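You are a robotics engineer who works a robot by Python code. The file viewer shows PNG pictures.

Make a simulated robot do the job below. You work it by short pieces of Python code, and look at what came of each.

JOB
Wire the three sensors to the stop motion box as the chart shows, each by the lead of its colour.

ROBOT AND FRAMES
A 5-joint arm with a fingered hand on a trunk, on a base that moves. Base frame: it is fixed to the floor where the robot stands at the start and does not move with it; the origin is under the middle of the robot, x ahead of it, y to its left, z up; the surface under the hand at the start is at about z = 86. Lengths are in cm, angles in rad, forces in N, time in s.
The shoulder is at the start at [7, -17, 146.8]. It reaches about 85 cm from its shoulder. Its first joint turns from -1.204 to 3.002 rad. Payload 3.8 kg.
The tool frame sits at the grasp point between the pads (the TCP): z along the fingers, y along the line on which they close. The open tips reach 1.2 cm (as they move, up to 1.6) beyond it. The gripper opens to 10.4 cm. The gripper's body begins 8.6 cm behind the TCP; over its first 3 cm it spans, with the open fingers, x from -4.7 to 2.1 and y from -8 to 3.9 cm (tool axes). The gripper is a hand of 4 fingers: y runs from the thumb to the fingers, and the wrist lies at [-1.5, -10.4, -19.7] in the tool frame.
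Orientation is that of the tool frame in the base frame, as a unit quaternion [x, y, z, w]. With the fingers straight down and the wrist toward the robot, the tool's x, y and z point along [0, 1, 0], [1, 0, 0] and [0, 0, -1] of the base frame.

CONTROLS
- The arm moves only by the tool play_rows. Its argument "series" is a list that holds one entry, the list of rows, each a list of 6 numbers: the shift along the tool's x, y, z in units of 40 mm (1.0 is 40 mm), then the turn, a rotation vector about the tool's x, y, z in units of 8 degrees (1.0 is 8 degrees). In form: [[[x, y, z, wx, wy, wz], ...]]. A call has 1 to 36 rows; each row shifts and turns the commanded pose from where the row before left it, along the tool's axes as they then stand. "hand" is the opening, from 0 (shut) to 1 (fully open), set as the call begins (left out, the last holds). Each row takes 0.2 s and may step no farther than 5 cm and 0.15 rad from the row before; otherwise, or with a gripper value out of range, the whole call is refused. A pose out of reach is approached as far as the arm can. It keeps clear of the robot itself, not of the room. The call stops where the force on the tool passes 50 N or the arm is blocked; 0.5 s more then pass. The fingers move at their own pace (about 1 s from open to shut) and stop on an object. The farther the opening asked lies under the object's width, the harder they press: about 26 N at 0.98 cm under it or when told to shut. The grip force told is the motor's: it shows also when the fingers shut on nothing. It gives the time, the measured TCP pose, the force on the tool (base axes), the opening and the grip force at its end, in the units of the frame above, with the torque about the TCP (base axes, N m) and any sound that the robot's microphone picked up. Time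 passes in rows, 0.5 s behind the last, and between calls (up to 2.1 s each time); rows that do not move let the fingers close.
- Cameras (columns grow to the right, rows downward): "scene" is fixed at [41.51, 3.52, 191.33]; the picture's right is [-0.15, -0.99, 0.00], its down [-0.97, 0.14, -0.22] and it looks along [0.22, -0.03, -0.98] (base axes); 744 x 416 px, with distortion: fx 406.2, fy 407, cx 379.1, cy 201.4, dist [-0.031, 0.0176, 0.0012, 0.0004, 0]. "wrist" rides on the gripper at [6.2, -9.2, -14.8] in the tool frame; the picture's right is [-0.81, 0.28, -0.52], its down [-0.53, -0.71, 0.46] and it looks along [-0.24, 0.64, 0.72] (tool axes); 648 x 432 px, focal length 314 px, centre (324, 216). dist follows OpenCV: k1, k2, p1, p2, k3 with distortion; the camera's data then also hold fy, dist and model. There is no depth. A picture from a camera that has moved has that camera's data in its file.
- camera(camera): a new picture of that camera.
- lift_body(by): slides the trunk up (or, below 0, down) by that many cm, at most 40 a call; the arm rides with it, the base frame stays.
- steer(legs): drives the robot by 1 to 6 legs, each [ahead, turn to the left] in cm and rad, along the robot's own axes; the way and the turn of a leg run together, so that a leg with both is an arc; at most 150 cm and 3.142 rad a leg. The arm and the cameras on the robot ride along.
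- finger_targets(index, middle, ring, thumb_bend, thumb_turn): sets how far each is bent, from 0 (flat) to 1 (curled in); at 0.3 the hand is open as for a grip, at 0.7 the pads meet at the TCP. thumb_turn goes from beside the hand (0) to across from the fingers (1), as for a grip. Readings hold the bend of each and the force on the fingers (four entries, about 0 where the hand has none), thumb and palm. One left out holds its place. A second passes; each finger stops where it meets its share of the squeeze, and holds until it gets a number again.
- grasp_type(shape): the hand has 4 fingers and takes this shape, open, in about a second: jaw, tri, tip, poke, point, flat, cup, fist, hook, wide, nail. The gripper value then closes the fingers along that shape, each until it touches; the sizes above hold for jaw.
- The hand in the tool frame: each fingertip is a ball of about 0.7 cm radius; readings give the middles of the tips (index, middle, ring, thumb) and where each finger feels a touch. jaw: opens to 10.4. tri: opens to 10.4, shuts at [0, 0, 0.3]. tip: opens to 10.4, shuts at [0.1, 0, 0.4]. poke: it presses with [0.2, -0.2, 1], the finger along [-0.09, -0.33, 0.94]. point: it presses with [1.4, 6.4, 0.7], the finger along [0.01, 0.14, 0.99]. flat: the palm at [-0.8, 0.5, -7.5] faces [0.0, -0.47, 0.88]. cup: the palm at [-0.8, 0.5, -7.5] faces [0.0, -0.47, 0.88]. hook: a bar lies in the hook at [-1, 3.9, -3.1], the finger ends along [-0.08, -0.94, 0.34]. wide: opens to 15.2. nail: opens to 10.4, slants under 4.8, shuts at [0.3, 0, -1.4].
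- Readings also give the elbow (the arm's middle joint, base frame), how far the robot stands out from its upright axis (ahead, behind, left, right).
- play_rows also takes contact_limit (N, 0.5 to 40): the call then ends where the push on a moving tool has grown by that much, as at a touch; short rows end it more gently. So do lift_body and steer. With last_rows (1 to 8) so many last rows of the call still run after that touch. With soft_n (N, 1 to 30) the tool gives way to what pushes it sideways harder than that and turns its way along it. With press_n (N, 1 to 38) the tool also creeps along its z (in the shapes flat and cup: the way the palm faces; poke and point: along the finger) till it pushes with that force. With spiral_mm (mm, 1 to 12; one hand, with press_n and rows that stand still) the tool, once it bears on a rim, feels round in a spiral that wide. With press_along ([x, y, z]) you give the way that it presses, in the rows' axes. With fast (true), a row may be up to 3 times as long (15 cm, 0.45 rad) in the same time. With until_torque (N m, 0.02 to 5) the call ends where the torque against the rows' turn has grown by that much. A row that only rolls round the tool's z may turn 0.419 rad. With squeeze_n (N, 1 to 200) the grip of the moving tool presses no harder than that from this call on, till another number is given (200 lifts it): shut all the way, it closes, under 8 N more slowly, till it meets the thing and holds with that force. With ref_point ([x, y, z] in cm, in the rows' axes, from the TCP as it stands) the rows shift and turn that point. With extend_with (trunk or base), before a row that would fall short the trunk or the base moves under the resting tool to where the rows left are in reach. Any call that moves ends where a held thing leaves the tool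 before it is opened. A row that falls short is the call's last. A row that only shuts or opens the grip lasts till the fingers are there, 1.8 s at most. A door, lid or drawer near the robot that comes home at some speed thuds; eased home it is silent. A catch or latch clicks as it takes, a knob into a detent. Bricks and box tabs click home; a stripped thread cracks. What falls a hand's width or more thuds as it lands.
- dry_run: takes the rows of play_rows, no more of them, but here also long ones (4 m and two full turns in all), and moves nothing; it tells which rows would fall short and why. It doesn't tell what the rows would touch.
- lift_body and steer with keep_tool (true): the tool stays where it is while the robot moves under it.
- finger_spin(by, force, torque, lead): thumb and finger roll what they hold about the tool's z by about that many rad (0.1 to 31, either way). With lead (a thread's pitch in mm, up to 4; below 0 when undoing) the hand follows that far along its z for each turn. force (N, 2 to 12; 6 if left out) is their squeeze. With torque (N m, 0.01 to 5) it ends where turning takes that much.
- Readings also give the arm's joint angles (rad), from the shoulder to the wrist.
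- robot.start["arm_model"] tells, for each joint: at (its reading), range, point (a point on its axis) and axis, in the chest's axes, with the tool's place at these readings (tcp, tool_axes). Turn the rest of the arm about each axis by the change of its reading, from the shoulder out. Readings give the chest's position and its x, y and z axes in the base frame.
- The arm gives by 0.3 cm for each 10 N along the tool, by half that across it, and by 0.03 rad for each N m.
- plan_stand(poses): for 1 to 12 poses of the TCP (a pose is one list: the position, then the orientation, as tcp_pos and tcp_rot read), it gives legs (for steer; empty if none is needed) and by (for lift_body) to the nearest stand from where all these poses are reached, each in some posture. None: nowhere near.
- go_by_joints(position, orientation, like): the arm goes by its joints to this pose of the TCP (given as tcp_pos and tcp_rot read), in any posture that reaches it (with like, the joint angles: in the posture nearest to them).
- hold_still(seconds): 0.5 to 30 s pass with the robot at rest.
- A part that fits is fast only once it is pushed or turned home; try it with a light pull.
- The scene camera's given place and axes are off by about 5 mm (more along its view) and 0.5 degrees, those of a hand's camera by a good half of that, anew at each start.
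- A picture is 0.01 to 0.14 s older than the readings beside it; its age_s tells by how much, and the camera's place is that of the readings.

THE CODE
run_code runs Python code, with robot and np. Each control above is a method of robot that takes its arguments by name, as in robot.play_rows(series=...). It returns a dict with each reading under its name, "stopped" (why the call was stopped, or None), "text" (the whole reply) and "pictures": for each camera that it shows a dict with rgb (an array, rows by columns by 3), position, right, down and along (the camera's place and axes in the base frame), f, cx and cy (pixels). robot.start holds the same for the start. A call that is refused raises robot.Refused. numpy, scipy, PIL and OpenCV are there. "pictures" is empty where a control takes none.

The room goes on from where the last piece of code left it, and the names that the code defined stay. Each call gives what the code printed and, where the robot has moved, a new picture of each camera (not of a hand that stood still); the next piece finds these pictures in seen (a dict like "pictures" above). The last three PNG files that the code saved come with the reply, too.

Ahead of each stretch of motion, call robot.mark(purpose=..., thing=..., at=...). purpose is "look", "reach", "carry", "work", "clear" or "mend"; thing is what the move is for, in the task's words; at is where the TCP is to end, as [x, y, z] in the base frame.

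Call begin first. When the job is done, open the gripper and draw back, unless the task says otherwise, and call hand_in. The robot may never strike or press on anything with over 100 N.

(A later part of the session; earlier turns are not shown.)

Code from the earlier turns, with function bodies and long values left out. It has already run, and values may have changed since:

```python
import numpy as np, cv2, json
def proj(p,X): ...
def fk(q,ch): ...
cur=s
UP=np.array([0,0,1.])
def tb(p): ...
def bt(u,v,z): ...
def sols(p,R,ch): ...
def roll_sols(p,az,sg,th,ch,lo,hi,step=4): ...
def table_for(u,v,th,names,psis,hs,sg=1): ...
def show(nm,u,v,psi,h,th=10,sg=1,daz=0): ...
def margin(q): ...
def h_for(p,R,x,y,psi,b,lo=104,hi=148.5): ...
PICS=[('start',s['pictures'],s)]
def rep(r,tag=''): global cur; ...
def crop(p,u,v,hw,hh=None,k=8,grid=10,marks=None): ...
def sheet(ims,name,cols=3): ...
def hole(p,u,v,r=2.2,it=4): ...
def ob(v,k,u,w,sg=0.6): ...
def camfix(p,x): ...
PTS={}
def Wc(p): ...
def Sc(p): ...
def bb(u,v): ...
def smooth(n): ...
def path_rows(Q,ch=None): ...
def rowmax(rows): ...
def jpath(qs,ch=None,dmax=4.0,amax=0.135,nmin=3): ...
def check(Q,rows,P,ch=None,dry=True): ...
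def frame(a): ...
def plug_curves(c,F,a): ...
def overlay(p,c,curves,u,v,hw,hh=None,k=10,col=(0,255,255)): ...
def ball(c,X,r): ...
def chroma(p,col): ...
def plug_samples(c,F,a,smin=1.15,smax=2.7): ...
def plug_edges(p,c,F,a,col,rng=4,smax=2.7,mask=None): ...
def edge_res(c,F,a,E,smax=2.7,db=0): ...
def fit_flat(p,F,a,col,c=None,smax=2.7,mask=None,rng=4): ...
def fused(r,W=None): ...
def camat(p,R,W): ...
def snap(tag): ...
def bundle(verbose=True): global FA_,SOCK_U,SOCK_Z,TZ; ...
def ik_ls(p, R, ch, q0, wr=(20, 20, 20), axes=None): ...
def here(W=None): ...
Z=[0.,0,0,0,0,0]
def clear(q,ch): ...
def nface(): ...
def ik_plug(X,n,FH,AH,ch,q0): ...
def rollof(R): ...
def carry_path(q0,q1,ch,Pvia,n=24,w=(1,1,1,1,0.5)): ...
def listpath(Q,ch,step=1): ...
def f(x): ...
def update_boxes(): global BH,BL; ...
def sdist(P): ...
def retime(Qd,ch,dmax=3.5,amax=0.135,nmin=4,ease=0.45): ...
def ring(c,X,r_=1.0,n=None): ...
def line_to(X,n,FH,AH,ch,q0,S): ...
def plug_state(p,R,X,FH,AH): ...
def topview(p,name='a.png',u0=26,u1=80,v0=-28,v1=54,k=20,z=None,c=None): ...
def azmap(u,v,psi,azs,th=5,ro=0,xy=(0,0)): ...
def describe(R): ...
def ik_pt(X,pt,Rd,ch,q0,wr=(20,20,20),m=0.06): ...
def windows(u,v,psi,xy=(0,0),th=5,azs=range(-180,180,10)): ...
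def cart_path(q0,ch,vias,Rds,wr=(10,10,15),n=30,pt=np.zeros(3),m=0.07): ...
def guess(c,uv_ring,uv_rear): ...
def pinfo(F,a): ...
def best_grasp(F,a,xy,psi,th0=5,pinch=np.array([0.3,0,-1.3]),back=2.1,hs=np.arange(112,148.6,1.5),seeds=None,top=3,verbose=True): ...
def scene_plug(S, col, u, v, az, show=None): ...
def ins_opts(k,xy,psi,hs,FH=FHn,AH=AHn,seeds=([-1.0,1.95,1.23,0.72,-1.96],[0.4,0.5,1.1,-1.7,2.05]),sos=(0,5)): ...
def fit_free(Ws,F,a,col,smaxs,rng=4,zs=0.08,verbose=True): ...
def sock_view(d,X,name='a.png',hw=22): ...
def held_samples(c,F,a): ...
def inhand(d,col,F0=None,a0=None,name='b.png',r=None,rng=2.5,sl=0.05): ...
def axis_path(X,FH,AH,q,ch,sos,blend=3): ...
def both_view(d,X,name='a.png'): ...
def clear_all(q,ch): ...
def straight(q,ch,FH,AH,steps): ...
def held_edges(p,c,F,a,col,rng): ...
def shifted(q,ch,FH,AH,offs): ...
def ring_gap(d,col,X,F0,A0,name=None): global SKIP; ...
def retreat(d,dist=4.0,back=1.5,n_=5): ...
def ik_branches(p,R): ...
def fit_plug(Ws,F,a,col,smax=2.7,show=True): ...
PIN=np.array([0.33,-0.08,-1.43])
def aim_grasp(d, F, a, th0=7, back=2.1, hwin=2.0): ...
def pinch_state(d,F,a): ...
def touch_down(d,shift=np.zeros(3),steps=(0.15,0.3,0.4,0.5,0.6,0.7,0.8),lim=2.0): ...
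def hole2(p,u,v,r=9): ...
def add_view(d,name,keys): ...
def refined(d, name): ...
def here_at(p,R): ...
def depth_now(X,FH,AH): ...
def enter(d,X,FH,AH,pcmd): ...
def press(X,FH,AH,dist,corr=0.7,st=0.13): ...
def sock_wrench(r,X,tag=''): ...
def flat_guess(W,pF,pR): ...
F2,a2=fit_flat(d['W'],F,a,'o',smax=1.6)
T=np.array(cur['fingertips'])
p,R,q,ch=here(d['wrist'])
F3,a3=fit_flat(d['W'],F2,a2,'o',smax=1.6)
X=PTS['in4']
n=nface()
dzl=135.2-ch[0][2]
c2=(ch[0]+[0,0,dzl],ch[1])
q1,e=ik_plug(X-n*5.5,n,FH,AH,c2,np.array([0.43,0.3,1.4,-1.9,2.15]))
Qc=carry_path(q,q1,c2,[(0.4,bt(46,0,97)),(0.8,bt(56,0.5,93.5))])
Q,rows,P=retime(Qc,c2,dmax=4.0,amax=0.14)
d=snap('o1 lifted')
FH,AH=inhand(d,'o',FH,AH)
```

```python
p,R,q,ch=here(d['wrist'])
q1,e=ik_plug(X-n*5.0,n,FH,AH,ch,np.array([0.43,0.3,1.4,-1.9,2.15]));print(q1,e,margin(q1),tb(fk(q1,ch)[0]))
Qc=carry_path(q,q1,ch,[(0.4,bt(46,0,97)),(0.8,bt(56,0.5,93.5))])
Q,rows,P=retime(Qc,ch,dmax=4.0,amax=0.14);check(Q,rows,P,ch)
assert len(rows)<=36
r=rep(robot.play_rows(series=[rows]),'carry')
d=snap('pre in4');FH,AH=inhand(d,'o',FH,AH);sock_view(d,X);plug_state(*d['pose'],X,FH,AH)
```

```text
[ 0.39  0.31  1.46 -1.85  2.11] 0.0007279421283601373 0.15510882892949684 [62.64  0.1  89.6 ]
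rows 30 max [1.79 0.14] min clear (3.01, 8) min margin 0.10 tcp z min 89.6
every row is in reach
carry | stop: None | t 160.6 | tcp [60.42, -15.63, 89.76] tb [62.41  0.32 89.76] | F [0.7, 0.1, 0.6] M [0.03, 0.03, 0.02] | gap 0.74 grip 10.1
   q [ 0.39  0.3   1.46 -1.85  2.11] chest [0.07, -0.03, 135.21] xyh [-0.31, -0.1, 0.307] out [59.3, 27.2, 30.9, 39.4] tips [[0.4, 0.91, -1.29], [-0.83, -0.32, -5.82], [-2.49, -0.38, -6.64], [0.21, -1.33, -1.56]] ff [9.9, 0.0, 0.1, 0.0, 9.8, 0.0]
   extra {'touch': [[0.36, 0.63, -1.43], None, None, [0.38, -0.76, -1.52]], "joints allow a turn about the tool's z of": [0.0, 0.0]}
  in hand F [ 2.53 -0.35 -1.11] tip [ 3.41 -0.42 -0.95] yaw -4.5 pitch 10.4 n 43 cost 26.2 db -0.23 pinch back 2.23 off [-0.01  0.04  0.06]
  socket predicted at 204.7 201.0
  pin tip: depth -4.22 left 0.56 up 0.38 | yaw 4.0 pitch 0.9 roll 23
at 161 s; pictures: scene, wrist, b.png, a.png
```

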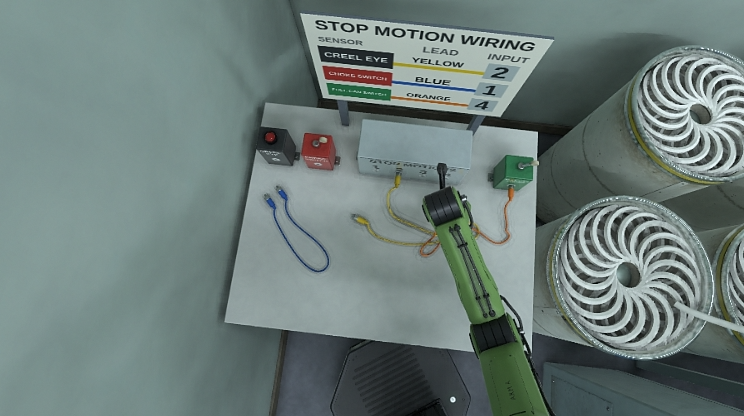

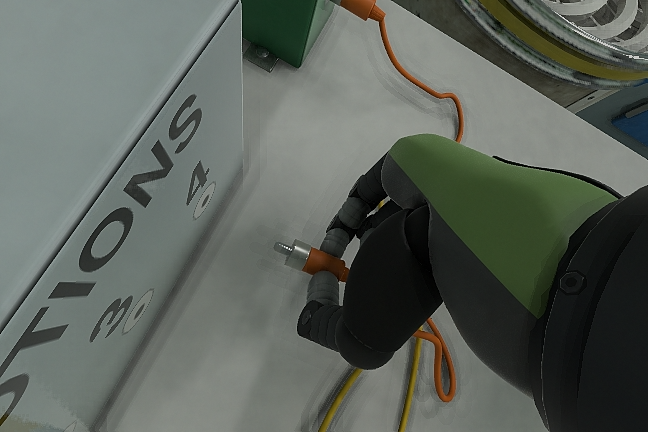

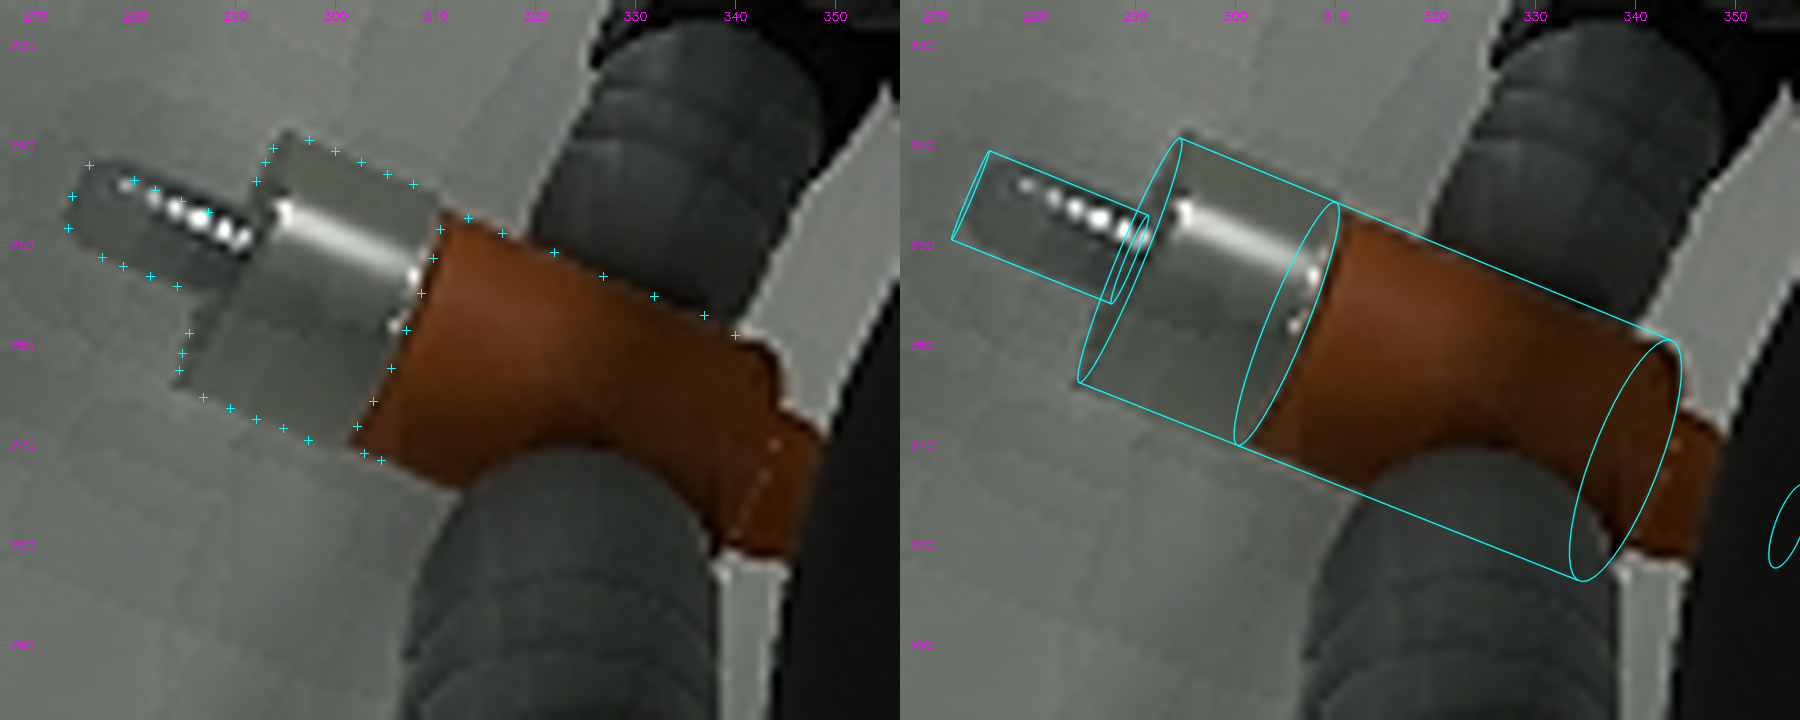

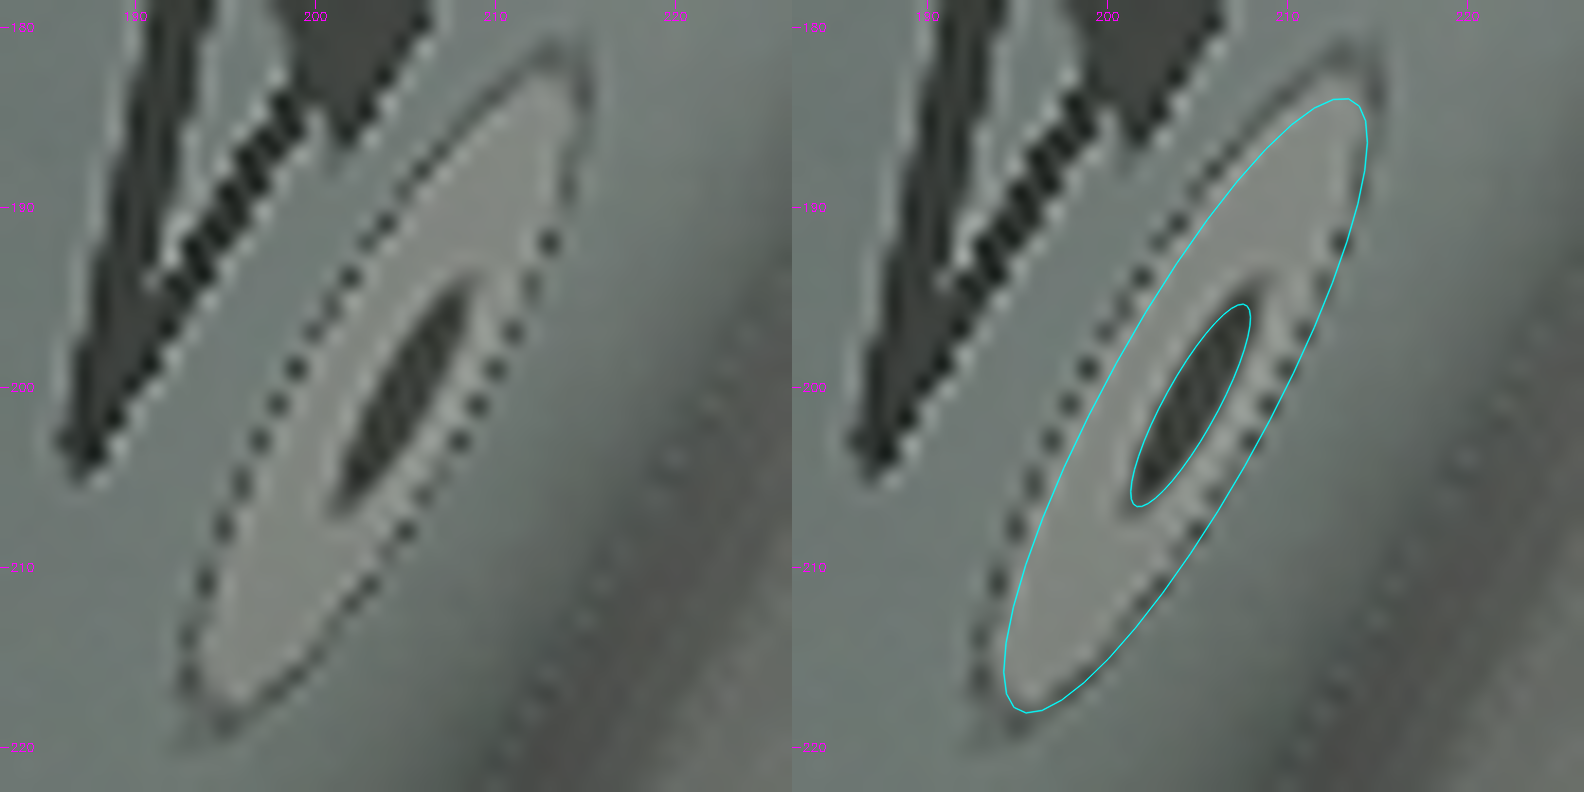

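```python
print(PTS.keys());X0=PTS['in4'].copy()
add_view(d,'pre4',[k for k in ('in4','in3') if k in PTS]);X=PTS['in4'];print(tb(X0),tb(X))
FH=np.array([2.53,-0.34,-1.10]);AH=np.array([1,-0.082,0.165]);AH/=np.linalg.norm(AH)
p,R,q,ch=here_at(*refined(d,'pre4'));print(p-d['pose'][0]);plug_state(p,R,X,FH,AH)
Q=axis_path(X,FH,AH,q,ch,[4.6,3.8,2.9,2.1,1.6],blend=4);rows,P=path_rows(Q,ch);check(Q,rows,P,ch)
robot.mark(purpose='carry',thing='orange lead plug to input 4',at=list(np.round(P[-1][0],2)))
r=rep(robot.play_rows(series=[rows],squeeze_n=14),'align');pcmd=P[-1][0]
d=snap('in4 1.6');Fn,An=inhand(d,'o',FH,AH);plug_state(*d['pose'],X,Fn,An);both_view(d,X);print(pcmd-d['pose'][0])
```

```text
dict_keys(['black', 'blackBL', 'blackBR', 'blackTR', 'blackTRb', 'boxBL', 'boxBR', 'boxTL', 'boxTR', 'boxbackTR', 'cross1', 'cross2', 'cross3', 'cross4', 'green', 'greenBL', 'greenBR', 'greenRoll', 'greenTL', 'greenTLb', 'greenTR', 'greenTRb', 'in1', 'in2', 'in3', 'in4', 'red', 'redBL', 'redBR', 'redRoll', 'redTL', 'redTLb', 'redTR', 'redTRb', 'o1c', 'o2c'])
   in4 [204.68 201.03] [204.9 200.5]
   in3 [138.99 310.97] [138.9 311. ]
wrist [ 0.17 -0.01  0.01] [-0.09 -0.11 -0.33] sd [0.04 0.05 0.07] [0.1  0.09 0.1 ]
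scene [0.11 0.06 0.26] [ 0.03  0.38 -0.18]
table z 86.10 sock z 90.92 u 69.91 ang -14.67 sd [0.05 0.07 0.05] cost 26.1 321
big [('tool', 2, [0.2, 1.5]), ('tool', 5, [0.6, 1.3]), ('tool', 6, [-1.5, -1.4]), ('tool', 8, [1.3, 0.4]), ('W0', 'greenBL', [0.6, 1.7]), ('W1', 'greenBL', [-0.9, -1.3])]
[-0.    0.01  0.01 -0.    0.   -0.  ]
[69.92 -0.32 90.91] [69.92 -0.33 90.93]
[ 0.    0.01 -0.01]
  pin tip: depth -4.21 left 0.57 up 0.36 | yaw 3.8 pitch 1.9 roll 23
rows 5 max [0.91 0.03] min clear (2.75, 16) min margin 0.16 tcp z min 89.5
every row is in reach
align | stop: None | t 162.1 | tcp [63.62, -17.04, 89.41] tb [65.86 -0.22 89.41] | F [-0.2, -0.5, -0.1] M [-0.02, -0.02, 0.01] | gap 0.59 grip 14.0
   q [ 0.52  0.32  1.23 -1.8   2.12] chest [0.06, -0.02, 135.21] xyh [-0.31, -0.1, 0.307] out [62.7, 27.2, 30.9, 41.7] tips [[0.38, 0.93, -1.3], [-0.84, -0.23, -5.79], [-2.49, -0.38, -6.64], [0.38, -1.28, -1.51]] ff [13.9, 0.0, 0.1, 0.0, 13.8, 0.0]
   extra {'touch': [[0.35, 0.52, -1.36], None, None, [0.39, -0.84, -1.51]], "joints allow a turn about the tool's z of": [0.0, 0.0]}
  in hand F [ 2.6  -0.12 -1.11] tip [ 3.49 -0.08 -0.97] yaw 2.1 pitch 8.8 n 43 cost 28.9 db -0.25 pinch back 2.25 off [-0.01  0.03  0.03]
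  pin tip: depth -0.66 left -0.58 up -0.18 | yaw -6.3 pitch -2.0 roll 23
[0.08 0.26 0.09]
at 163 s; pictures: scene, wrist, b.png, a.png
```

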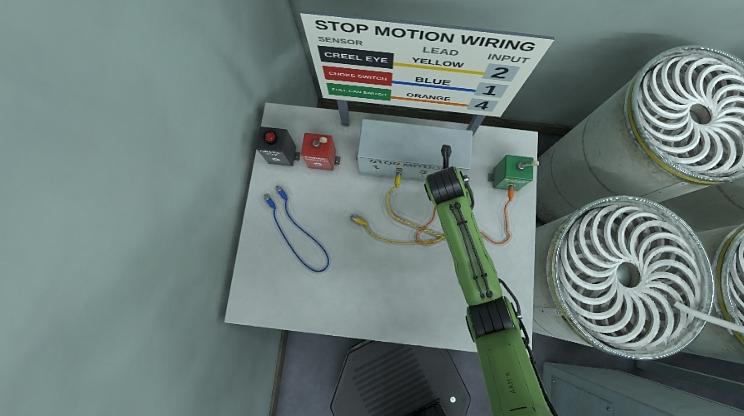

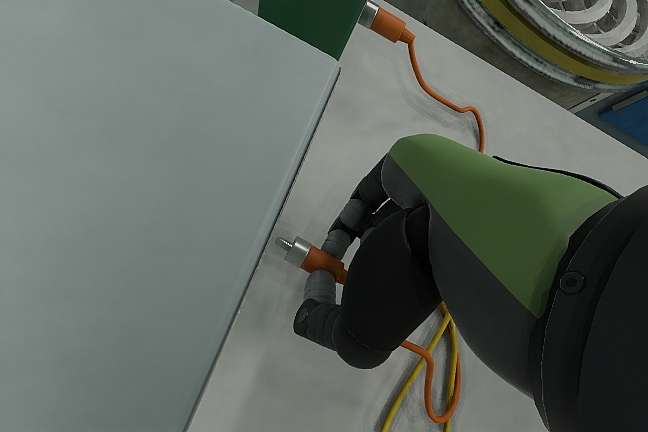

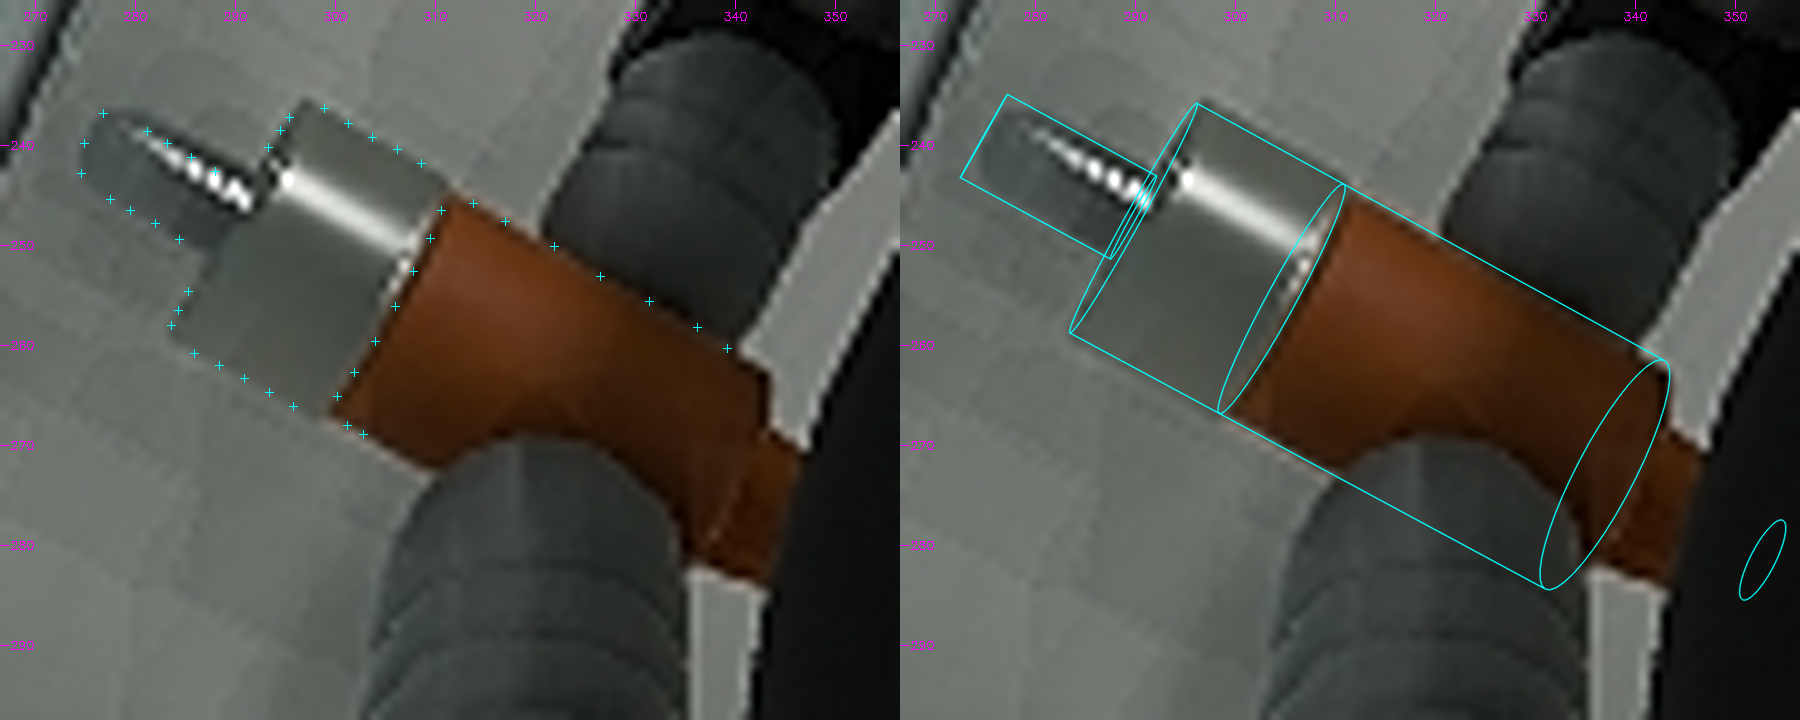

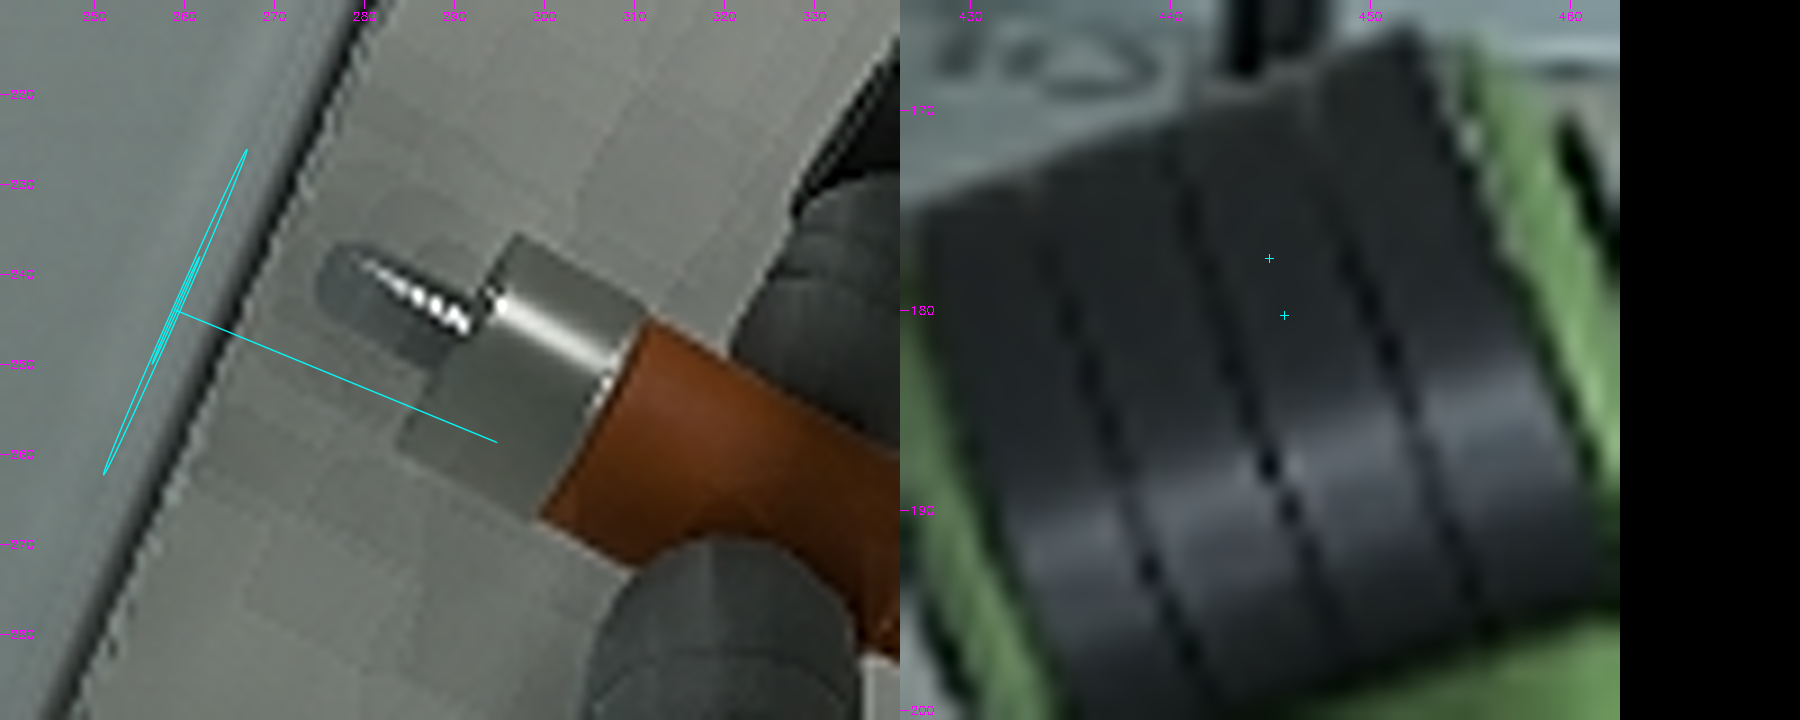

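```python
FH=np.array([2.6,-0.11,-1.09]);AH=np.array([1,0.037,0.16]);AH/=np.linalg.norm(AH)
p,R,q,ch=here(d['wrist']);c=Wc(d['W']);print('boxTR',proj(c,PTS['boxTR']))
ch=(ch[0]+0.35*(pcmd-p),ch[1])
Q=axis_path(X,FH,AH,q,ch,[1.5,1.42,1.35],blend=3);rows,P=path_rows(Q,ch);check(Q,rows,P,ch)
r=rep(robot.play_rows(series=[rows]),'align');pcmd=P[-1][0]
d=snap('in4 1.35');Fn,An=inhand(d,'o',FH,AH);plug_state(*d['pose'],X,Fn,An);both_view(d,X);print(pcmd-d['pose'][0])
c=Wc(d['W']);uv=proj(c,PTS['boxTR'])[0];sheet([crop(d['W'],*uv,25,25,14,marks=[uv]),crop(PICS[-2][1]['W'],*proj(Wc(PICS[-2][1]['W']),PTS['boxTR'])[0],25,25,14,marks=proj(Wc(PICS[-2][1]['W']),PTS['boxTR']))],'c.png')
```

```text
boxTR [[342.75  62.95]]
rows 3 max [0.1  0.06] min clear (2.48, 9) min margin 0.21 tcp z min 89.4
every row is in reach
align | stop: None | t 163.6 | tcp [64.05, -16.92, 89.56] tb [66.25  0.   89.56] | F [-0.6, -0.2, -0.4] M [-0.02, -0.03, -0.01] | gap 0.63 grip 14.2
   q [ 0.48  0.33  1.28 -1.75  2.03] chest [0.04, -0.03, 135.21] xyh [-0.31, -0.1, 0.307] out [62.2, 27.2, 30.9, 41.9] tips [[0.39, 0.91, -1.39], [-0.84, -0.23, -5.79], [-2.49, -0.38, -6.64], [0.32, -1.33, -1.55]] ff [12.4, 0.1, 0.1, 0.1, 12.4, 0.1]
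   extra {'touch': [[0.47, 0.5, -1.43], None, None, [0.47, -0.92, -1.57]], "joints allow a turn about the tool's z of": [0.0, 0.0]}
  in hand F [ 2.6  -0.11 -1.11] tip [ 3.49 -0.08 -0.97] yaw 2.5 pitch 8.8 n 40 cost 10.4 db -0.09 pinch back 2.22 off [ 0.01 -0.   -0.03]
  pin tip: depth -0.34 left -0.07 up 0.12 | yaw -0.4 pitch 0.2 roll 23
[-0.09  0.09 -0.1 ]
at 165 s; pictures: scene, wrist, b.png, a.png, c.png
```

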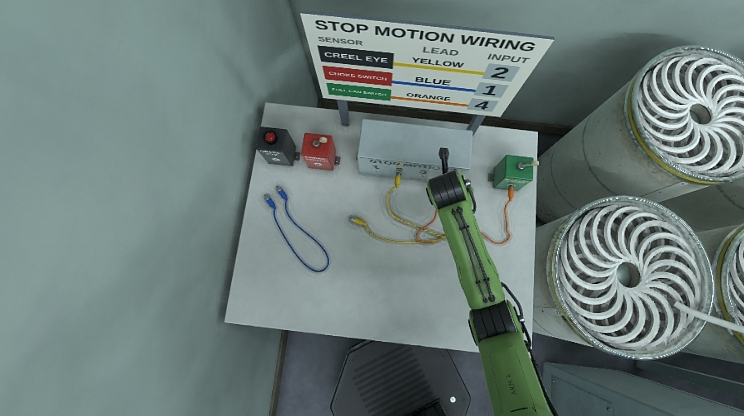

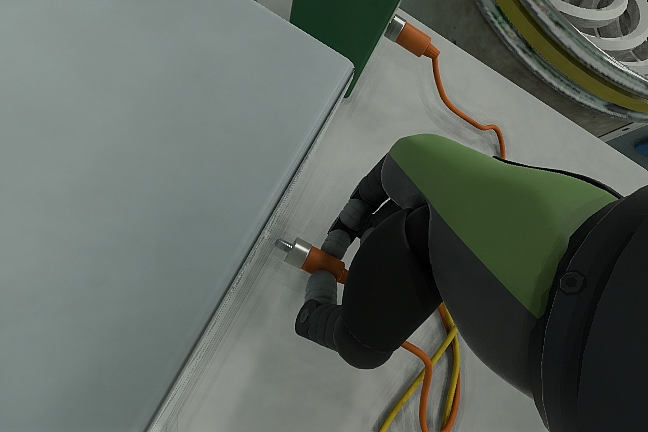

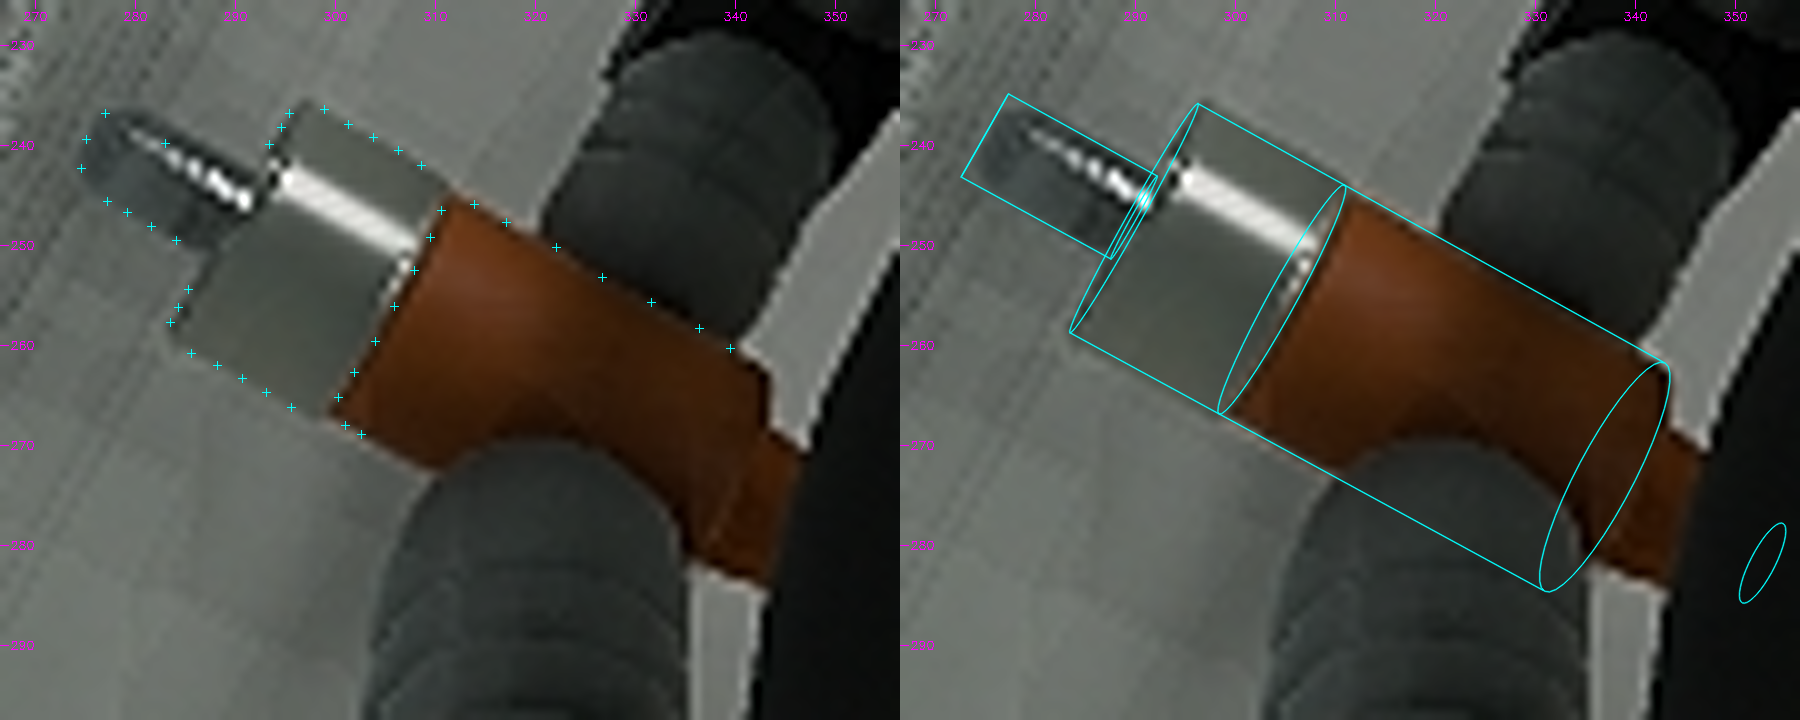

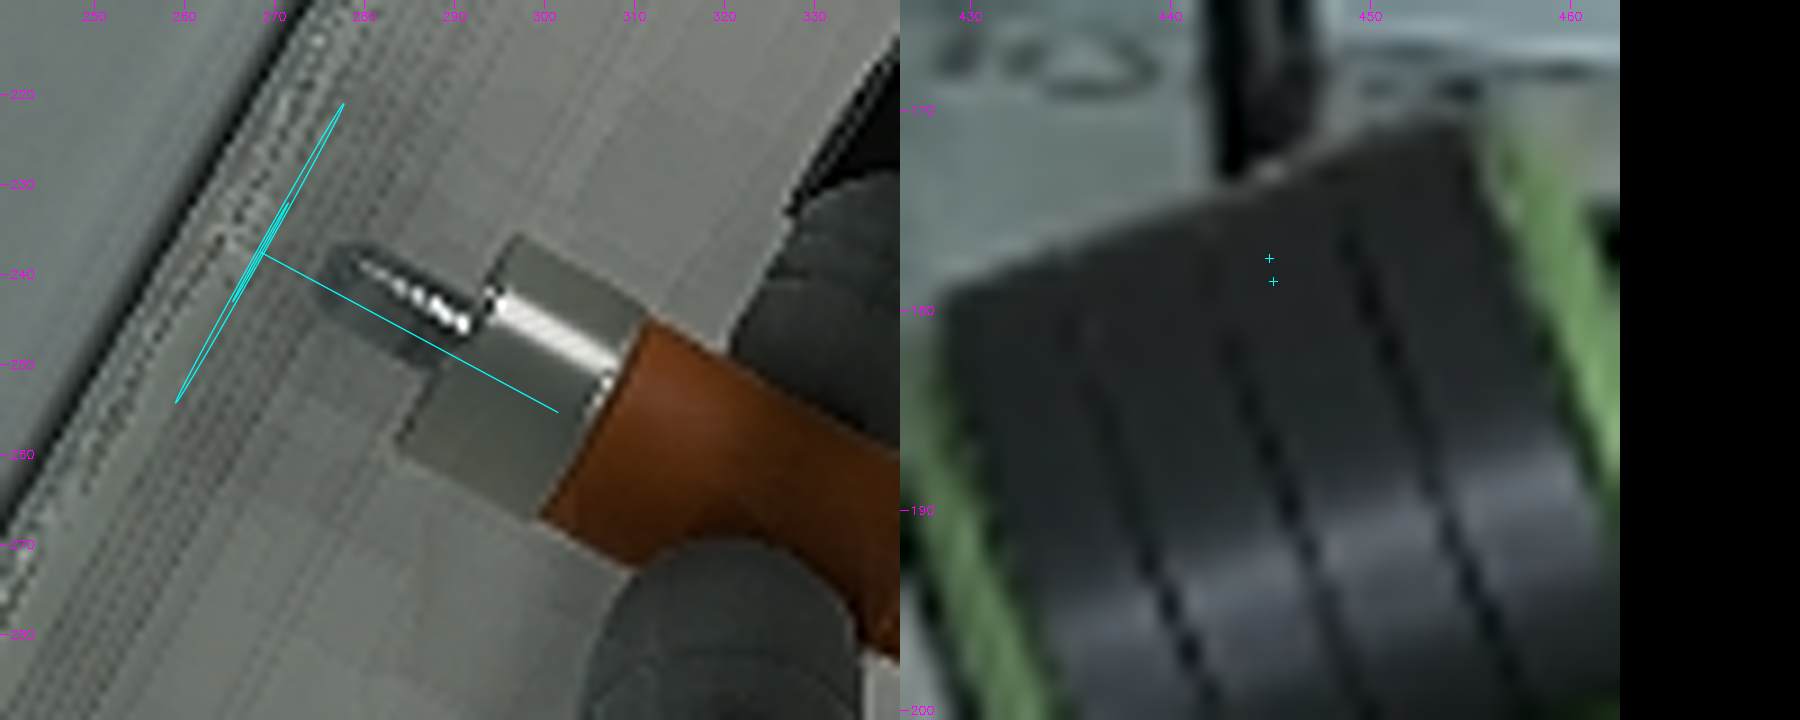

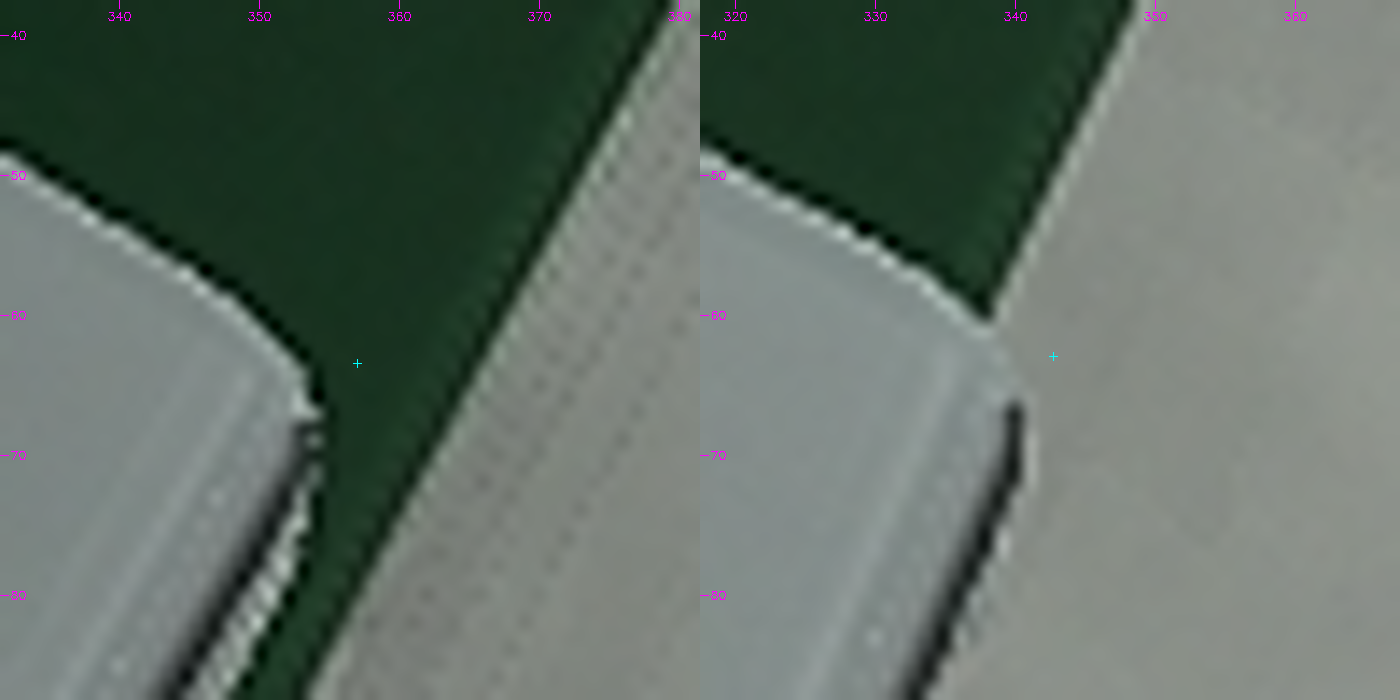

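```python
def enter2(d,X,FH,AH,pcmd,s0=1.2,bias=0.06,w=0.5,lim=5.0):
    p,R,q,ch=here(d['wrist']);ch=(ch[0]+w*(pcmd-p),ch[1]);n=nface();ym=-R[:,1];ym=ym-n*(ym@n);ym/=np.linalg.norm(ym)
    Q=axis_path(X+ym*bias,FH,AH,q,ch,list(np.arange(s0,-0.3,-0.15)),blend=2);rows,P=path_rows(Q,ch)
    r=rep(robot.play_rows(series=[rows],contact_limit=lim),'enter');return depth_now(X,FH,AH)
robot.mark(purpose='work',thing='press the orange plug into input 4',at=list(np.round(d['pose'][0]+nface()*1.3,2)))
enter2(d,X,FH,AH,pcmd,s0=1.15);sock_wrench(cur,X)
d=snap('in4 enter');im=dict(d['W']);both_view(d,X)
```

```text
enter | stop: stopped in row 9: the force on the tool changed by as much as was asked; the commanded pose now lies on the row's line, as far along as the tool got | t 167.0 | tcp [64.82, -17.07, 89.42] tb [67.03  0.05 89.42] | F [-0.8, -0.2, 0.2] M [0.02, -0.01, -0.02] | gap 0.65 grip 14.3
   q [ 0.51  0.33  1.24 -1.73  2.03] chest [-0.02, -0.05, 135.16] xyh [-0.31, -0.1, 0.307] out [62.8, 27.2, 30.9, 42.3] tips [[0.39, 0.91, -1.39], [-0.84, -0.23, -5.79], [-2.49, -0.38, -6.64], [0.28, -1.26, -1.59]] ff [13.4, 0.1, 0.0, 0.0, 12.7, 0.0]
   extra {'touch': [[0.36, 0.5, -1.43], None, None, [0.35, -0.72, -1.52]], "joints allow a turn about the tool's z of": [0.0, 0.0], 'stopped in row 9': "the force on the tool changed by as much as was asked; the commanded pose now lies on the row's line, as far along as the tool got"}
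   depth 0.41 left -0.01 up -0.05 | force axial -0.7 left -0.4 up 0.2 heard None
 F n,l,z [-0.7 -0.4  0.2] Msock n,l,z [ 0.02  0.01 -0.01] | tool F [-0.7  0.3 -0.5] M [ 0.01 -0.01  0.01]
at 168 s; pictures: scene, wrist, a.png
```

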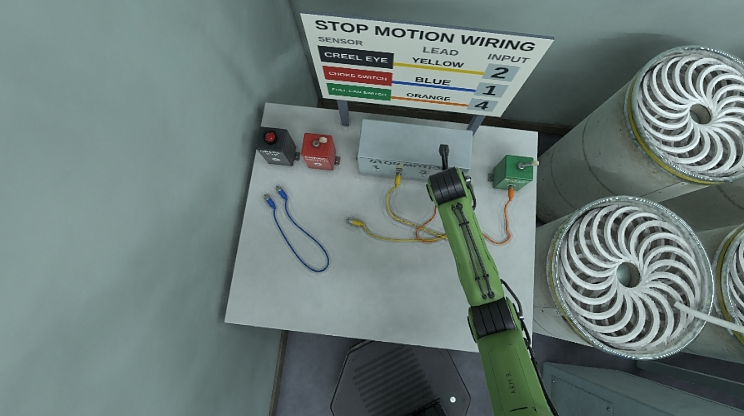

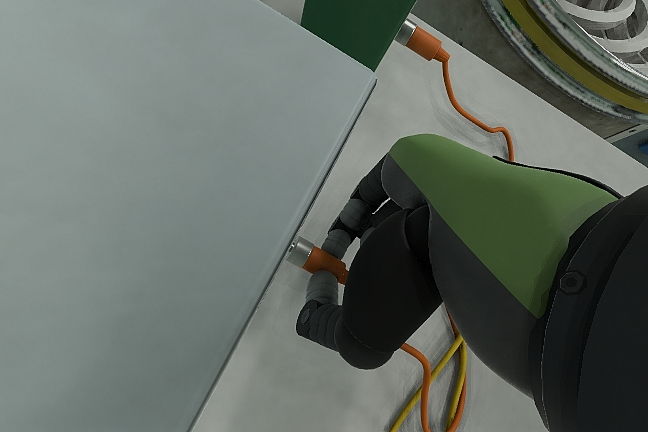

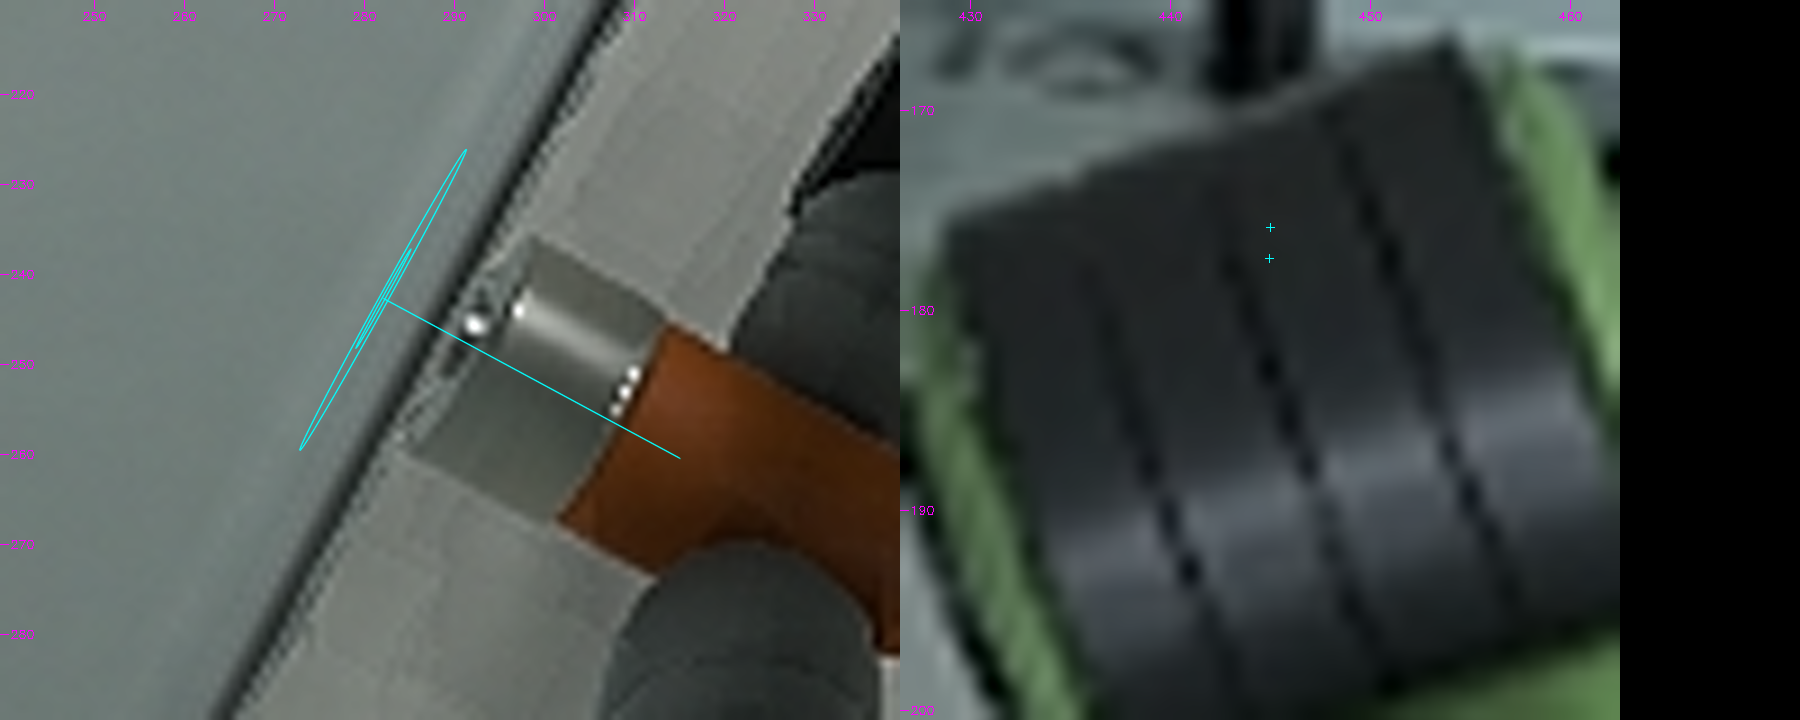

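```python
def press2(X,FH,AH,dist,bias=0.2,up=0.06,st=0.15):
    p,R,q,ch=here();n=nface();ym=-R[:,1];ym=ym-n*(ym@n);ym/=np.linalg.norm(ym);o=ym*bias+UP*up
    k=max(2,int(round(dist/st)));Q=shifted(q,ch,PIN,AH,[(n*dist+o)*(i+1)/k for i in range(k)]);rows,P=path_rows(Q,ch);print('   margin %.2f'%margin(Q[-1]))
    r=rep(robot.play_rows(series=[rows+[Z,Z]]),'press');depth_now(X,FH,AH);sock_wrench(cur,X);return o
off=press2(X,FH,AH,1.2)
d=snap('in4 press');both_view(d,X)
```

```text
margin 0.31
press | stop: None | t 170.4 | tcp [65.51, -17.14, 89.54] tb [67.71  0.16 89.54] | F [-10.1, 0.5, -0.3] M [0.0, -0.12, -0.12] | gap 0.72 grip 14.7
   q [ 0.54  0.33  1.18 -1.71  2.02] chest [-0.15, 0.04, 135.11] xyh [-0.31, -0.1, 0.307] out [63.5, 27.2, 30.9, 42.5] tips [[0.25, 0.96, -1.31], [-0.84, -0.23, -5.79], [-2.49, -0.38, -6.64], [0.1, -1.34, -1.63]] ff [14.2, 0.1, 0.0, 0.0, 11.8, 0.0]
   extra {'mean force': [-11.17, 0.06, -0.55], 'touch': [[0.32, 0.63, -1.42], None, None, [0.05, -0.85, -1.55]], "joints allow a turn about the tool's z of": [0.0, 0.0]}
   depth 1.10 left 0.10 up -0.03 | force axial -10.8 left -2.8 up -0.6 heard None
 F n,l,z [-10.8  -2.8  -0.6] Msock n,l,z [-0.01  0.02 -0.01] | tool F [-10.7   2.4  -2.3] M [-0.01 -0.02  0.01]
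at 170 s; pictures: scene, wrist, a.png
```

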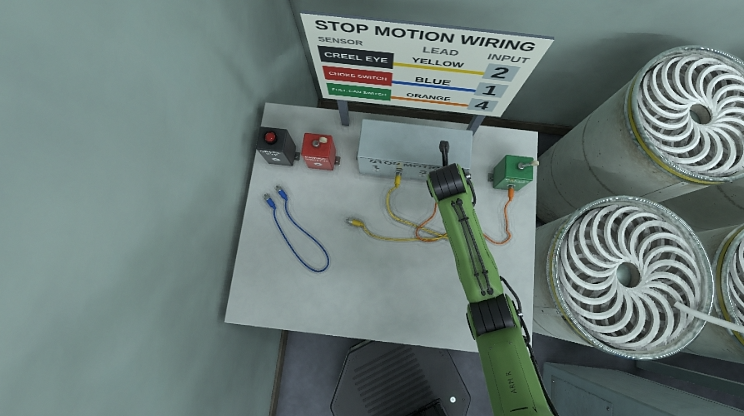

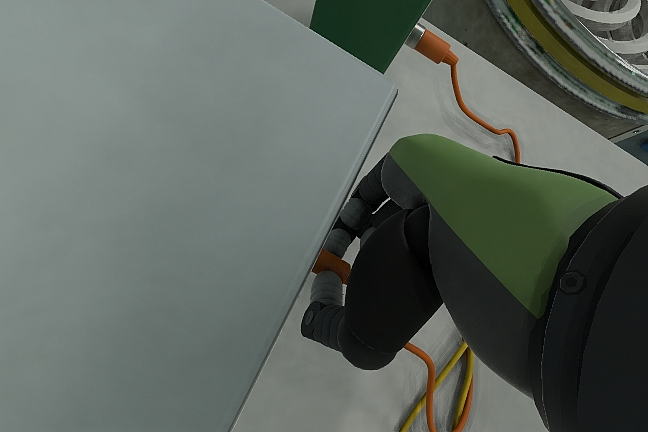

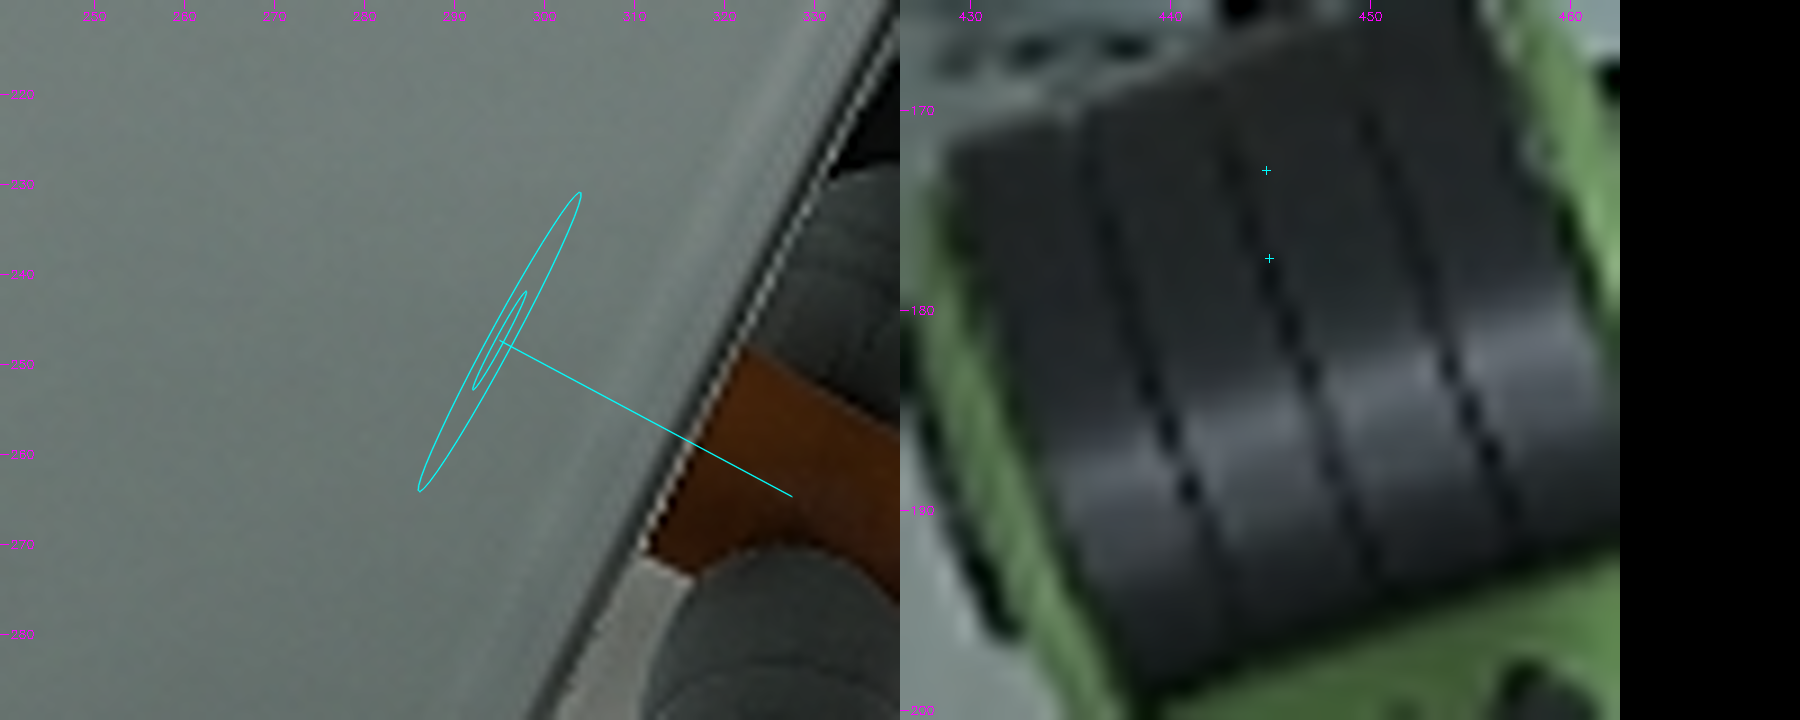

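```python
off=off+press2(X,FH,AH,0.35,bias=0.0,up=0.0,st=0.12)
d=snap('in4 press2');im=dict(d['wrist']);im['rgb']=np.clip(255*(im['rgb']/255.)**0.6,0,255).astype(np.uint8);im2=dict(PICS[-2][1]['wrist']);im2['rgb']=np.clip(255*(im2['rgb']/255.)**0.6,0,255).astype(np.uint8);sheet([crop(im2,335,265,36,30,10),crop(im,335,265,36,30,10)],'a.png')
```

```text
margin 0.31
press | stop: None | t 171.6 | tcp [65.76, -17.04, 89.54] tb [67.93  0.32 89.54] | F [-12.4, 1.2, 0.9] M [0.02, -0.16, -0.1] | gap 0.73 grip 14.2
   q [ 0.55  0.33  1.17 -1.7   2.02] chest [-0.27, -0.09, 135.17] xyh [-0.31, -0.1, 0.307] out [63.7, 27.2, 30.9, 42.7] tips [[0.25, 0.96, -1.31], [-0.84, -0.23, -5.79], [-2.49, -0.38, -6.64], [0.1, -1.34, -1.63]] ff [14.4, 0.0, 0.0, 0.0, 12.4, 0.0]
   extra {'mean force': [-12.75, 0.42, -0.22], 'touch': [[0.27, 0.53, -1.46], None, None, [0.06, -0.85, -1.49]], "joints allow a turn about the tool's z of": [0.0, 0.0], 'heard': 'snap'}
   depth 1.29 left 0.11 up 0.00 | force axial -12.4 left -2.8 up -0.2 heard snap
 F n,l,z [-12.4  -2.8  -0.2] Msock n,l,z [0.02 0.02 0.04] | tool F [-12.2   2.3  -2.8] M [ 0.02 -0.03 -0.03]
at 172 s; pictures: scene, wrist, a.png
```

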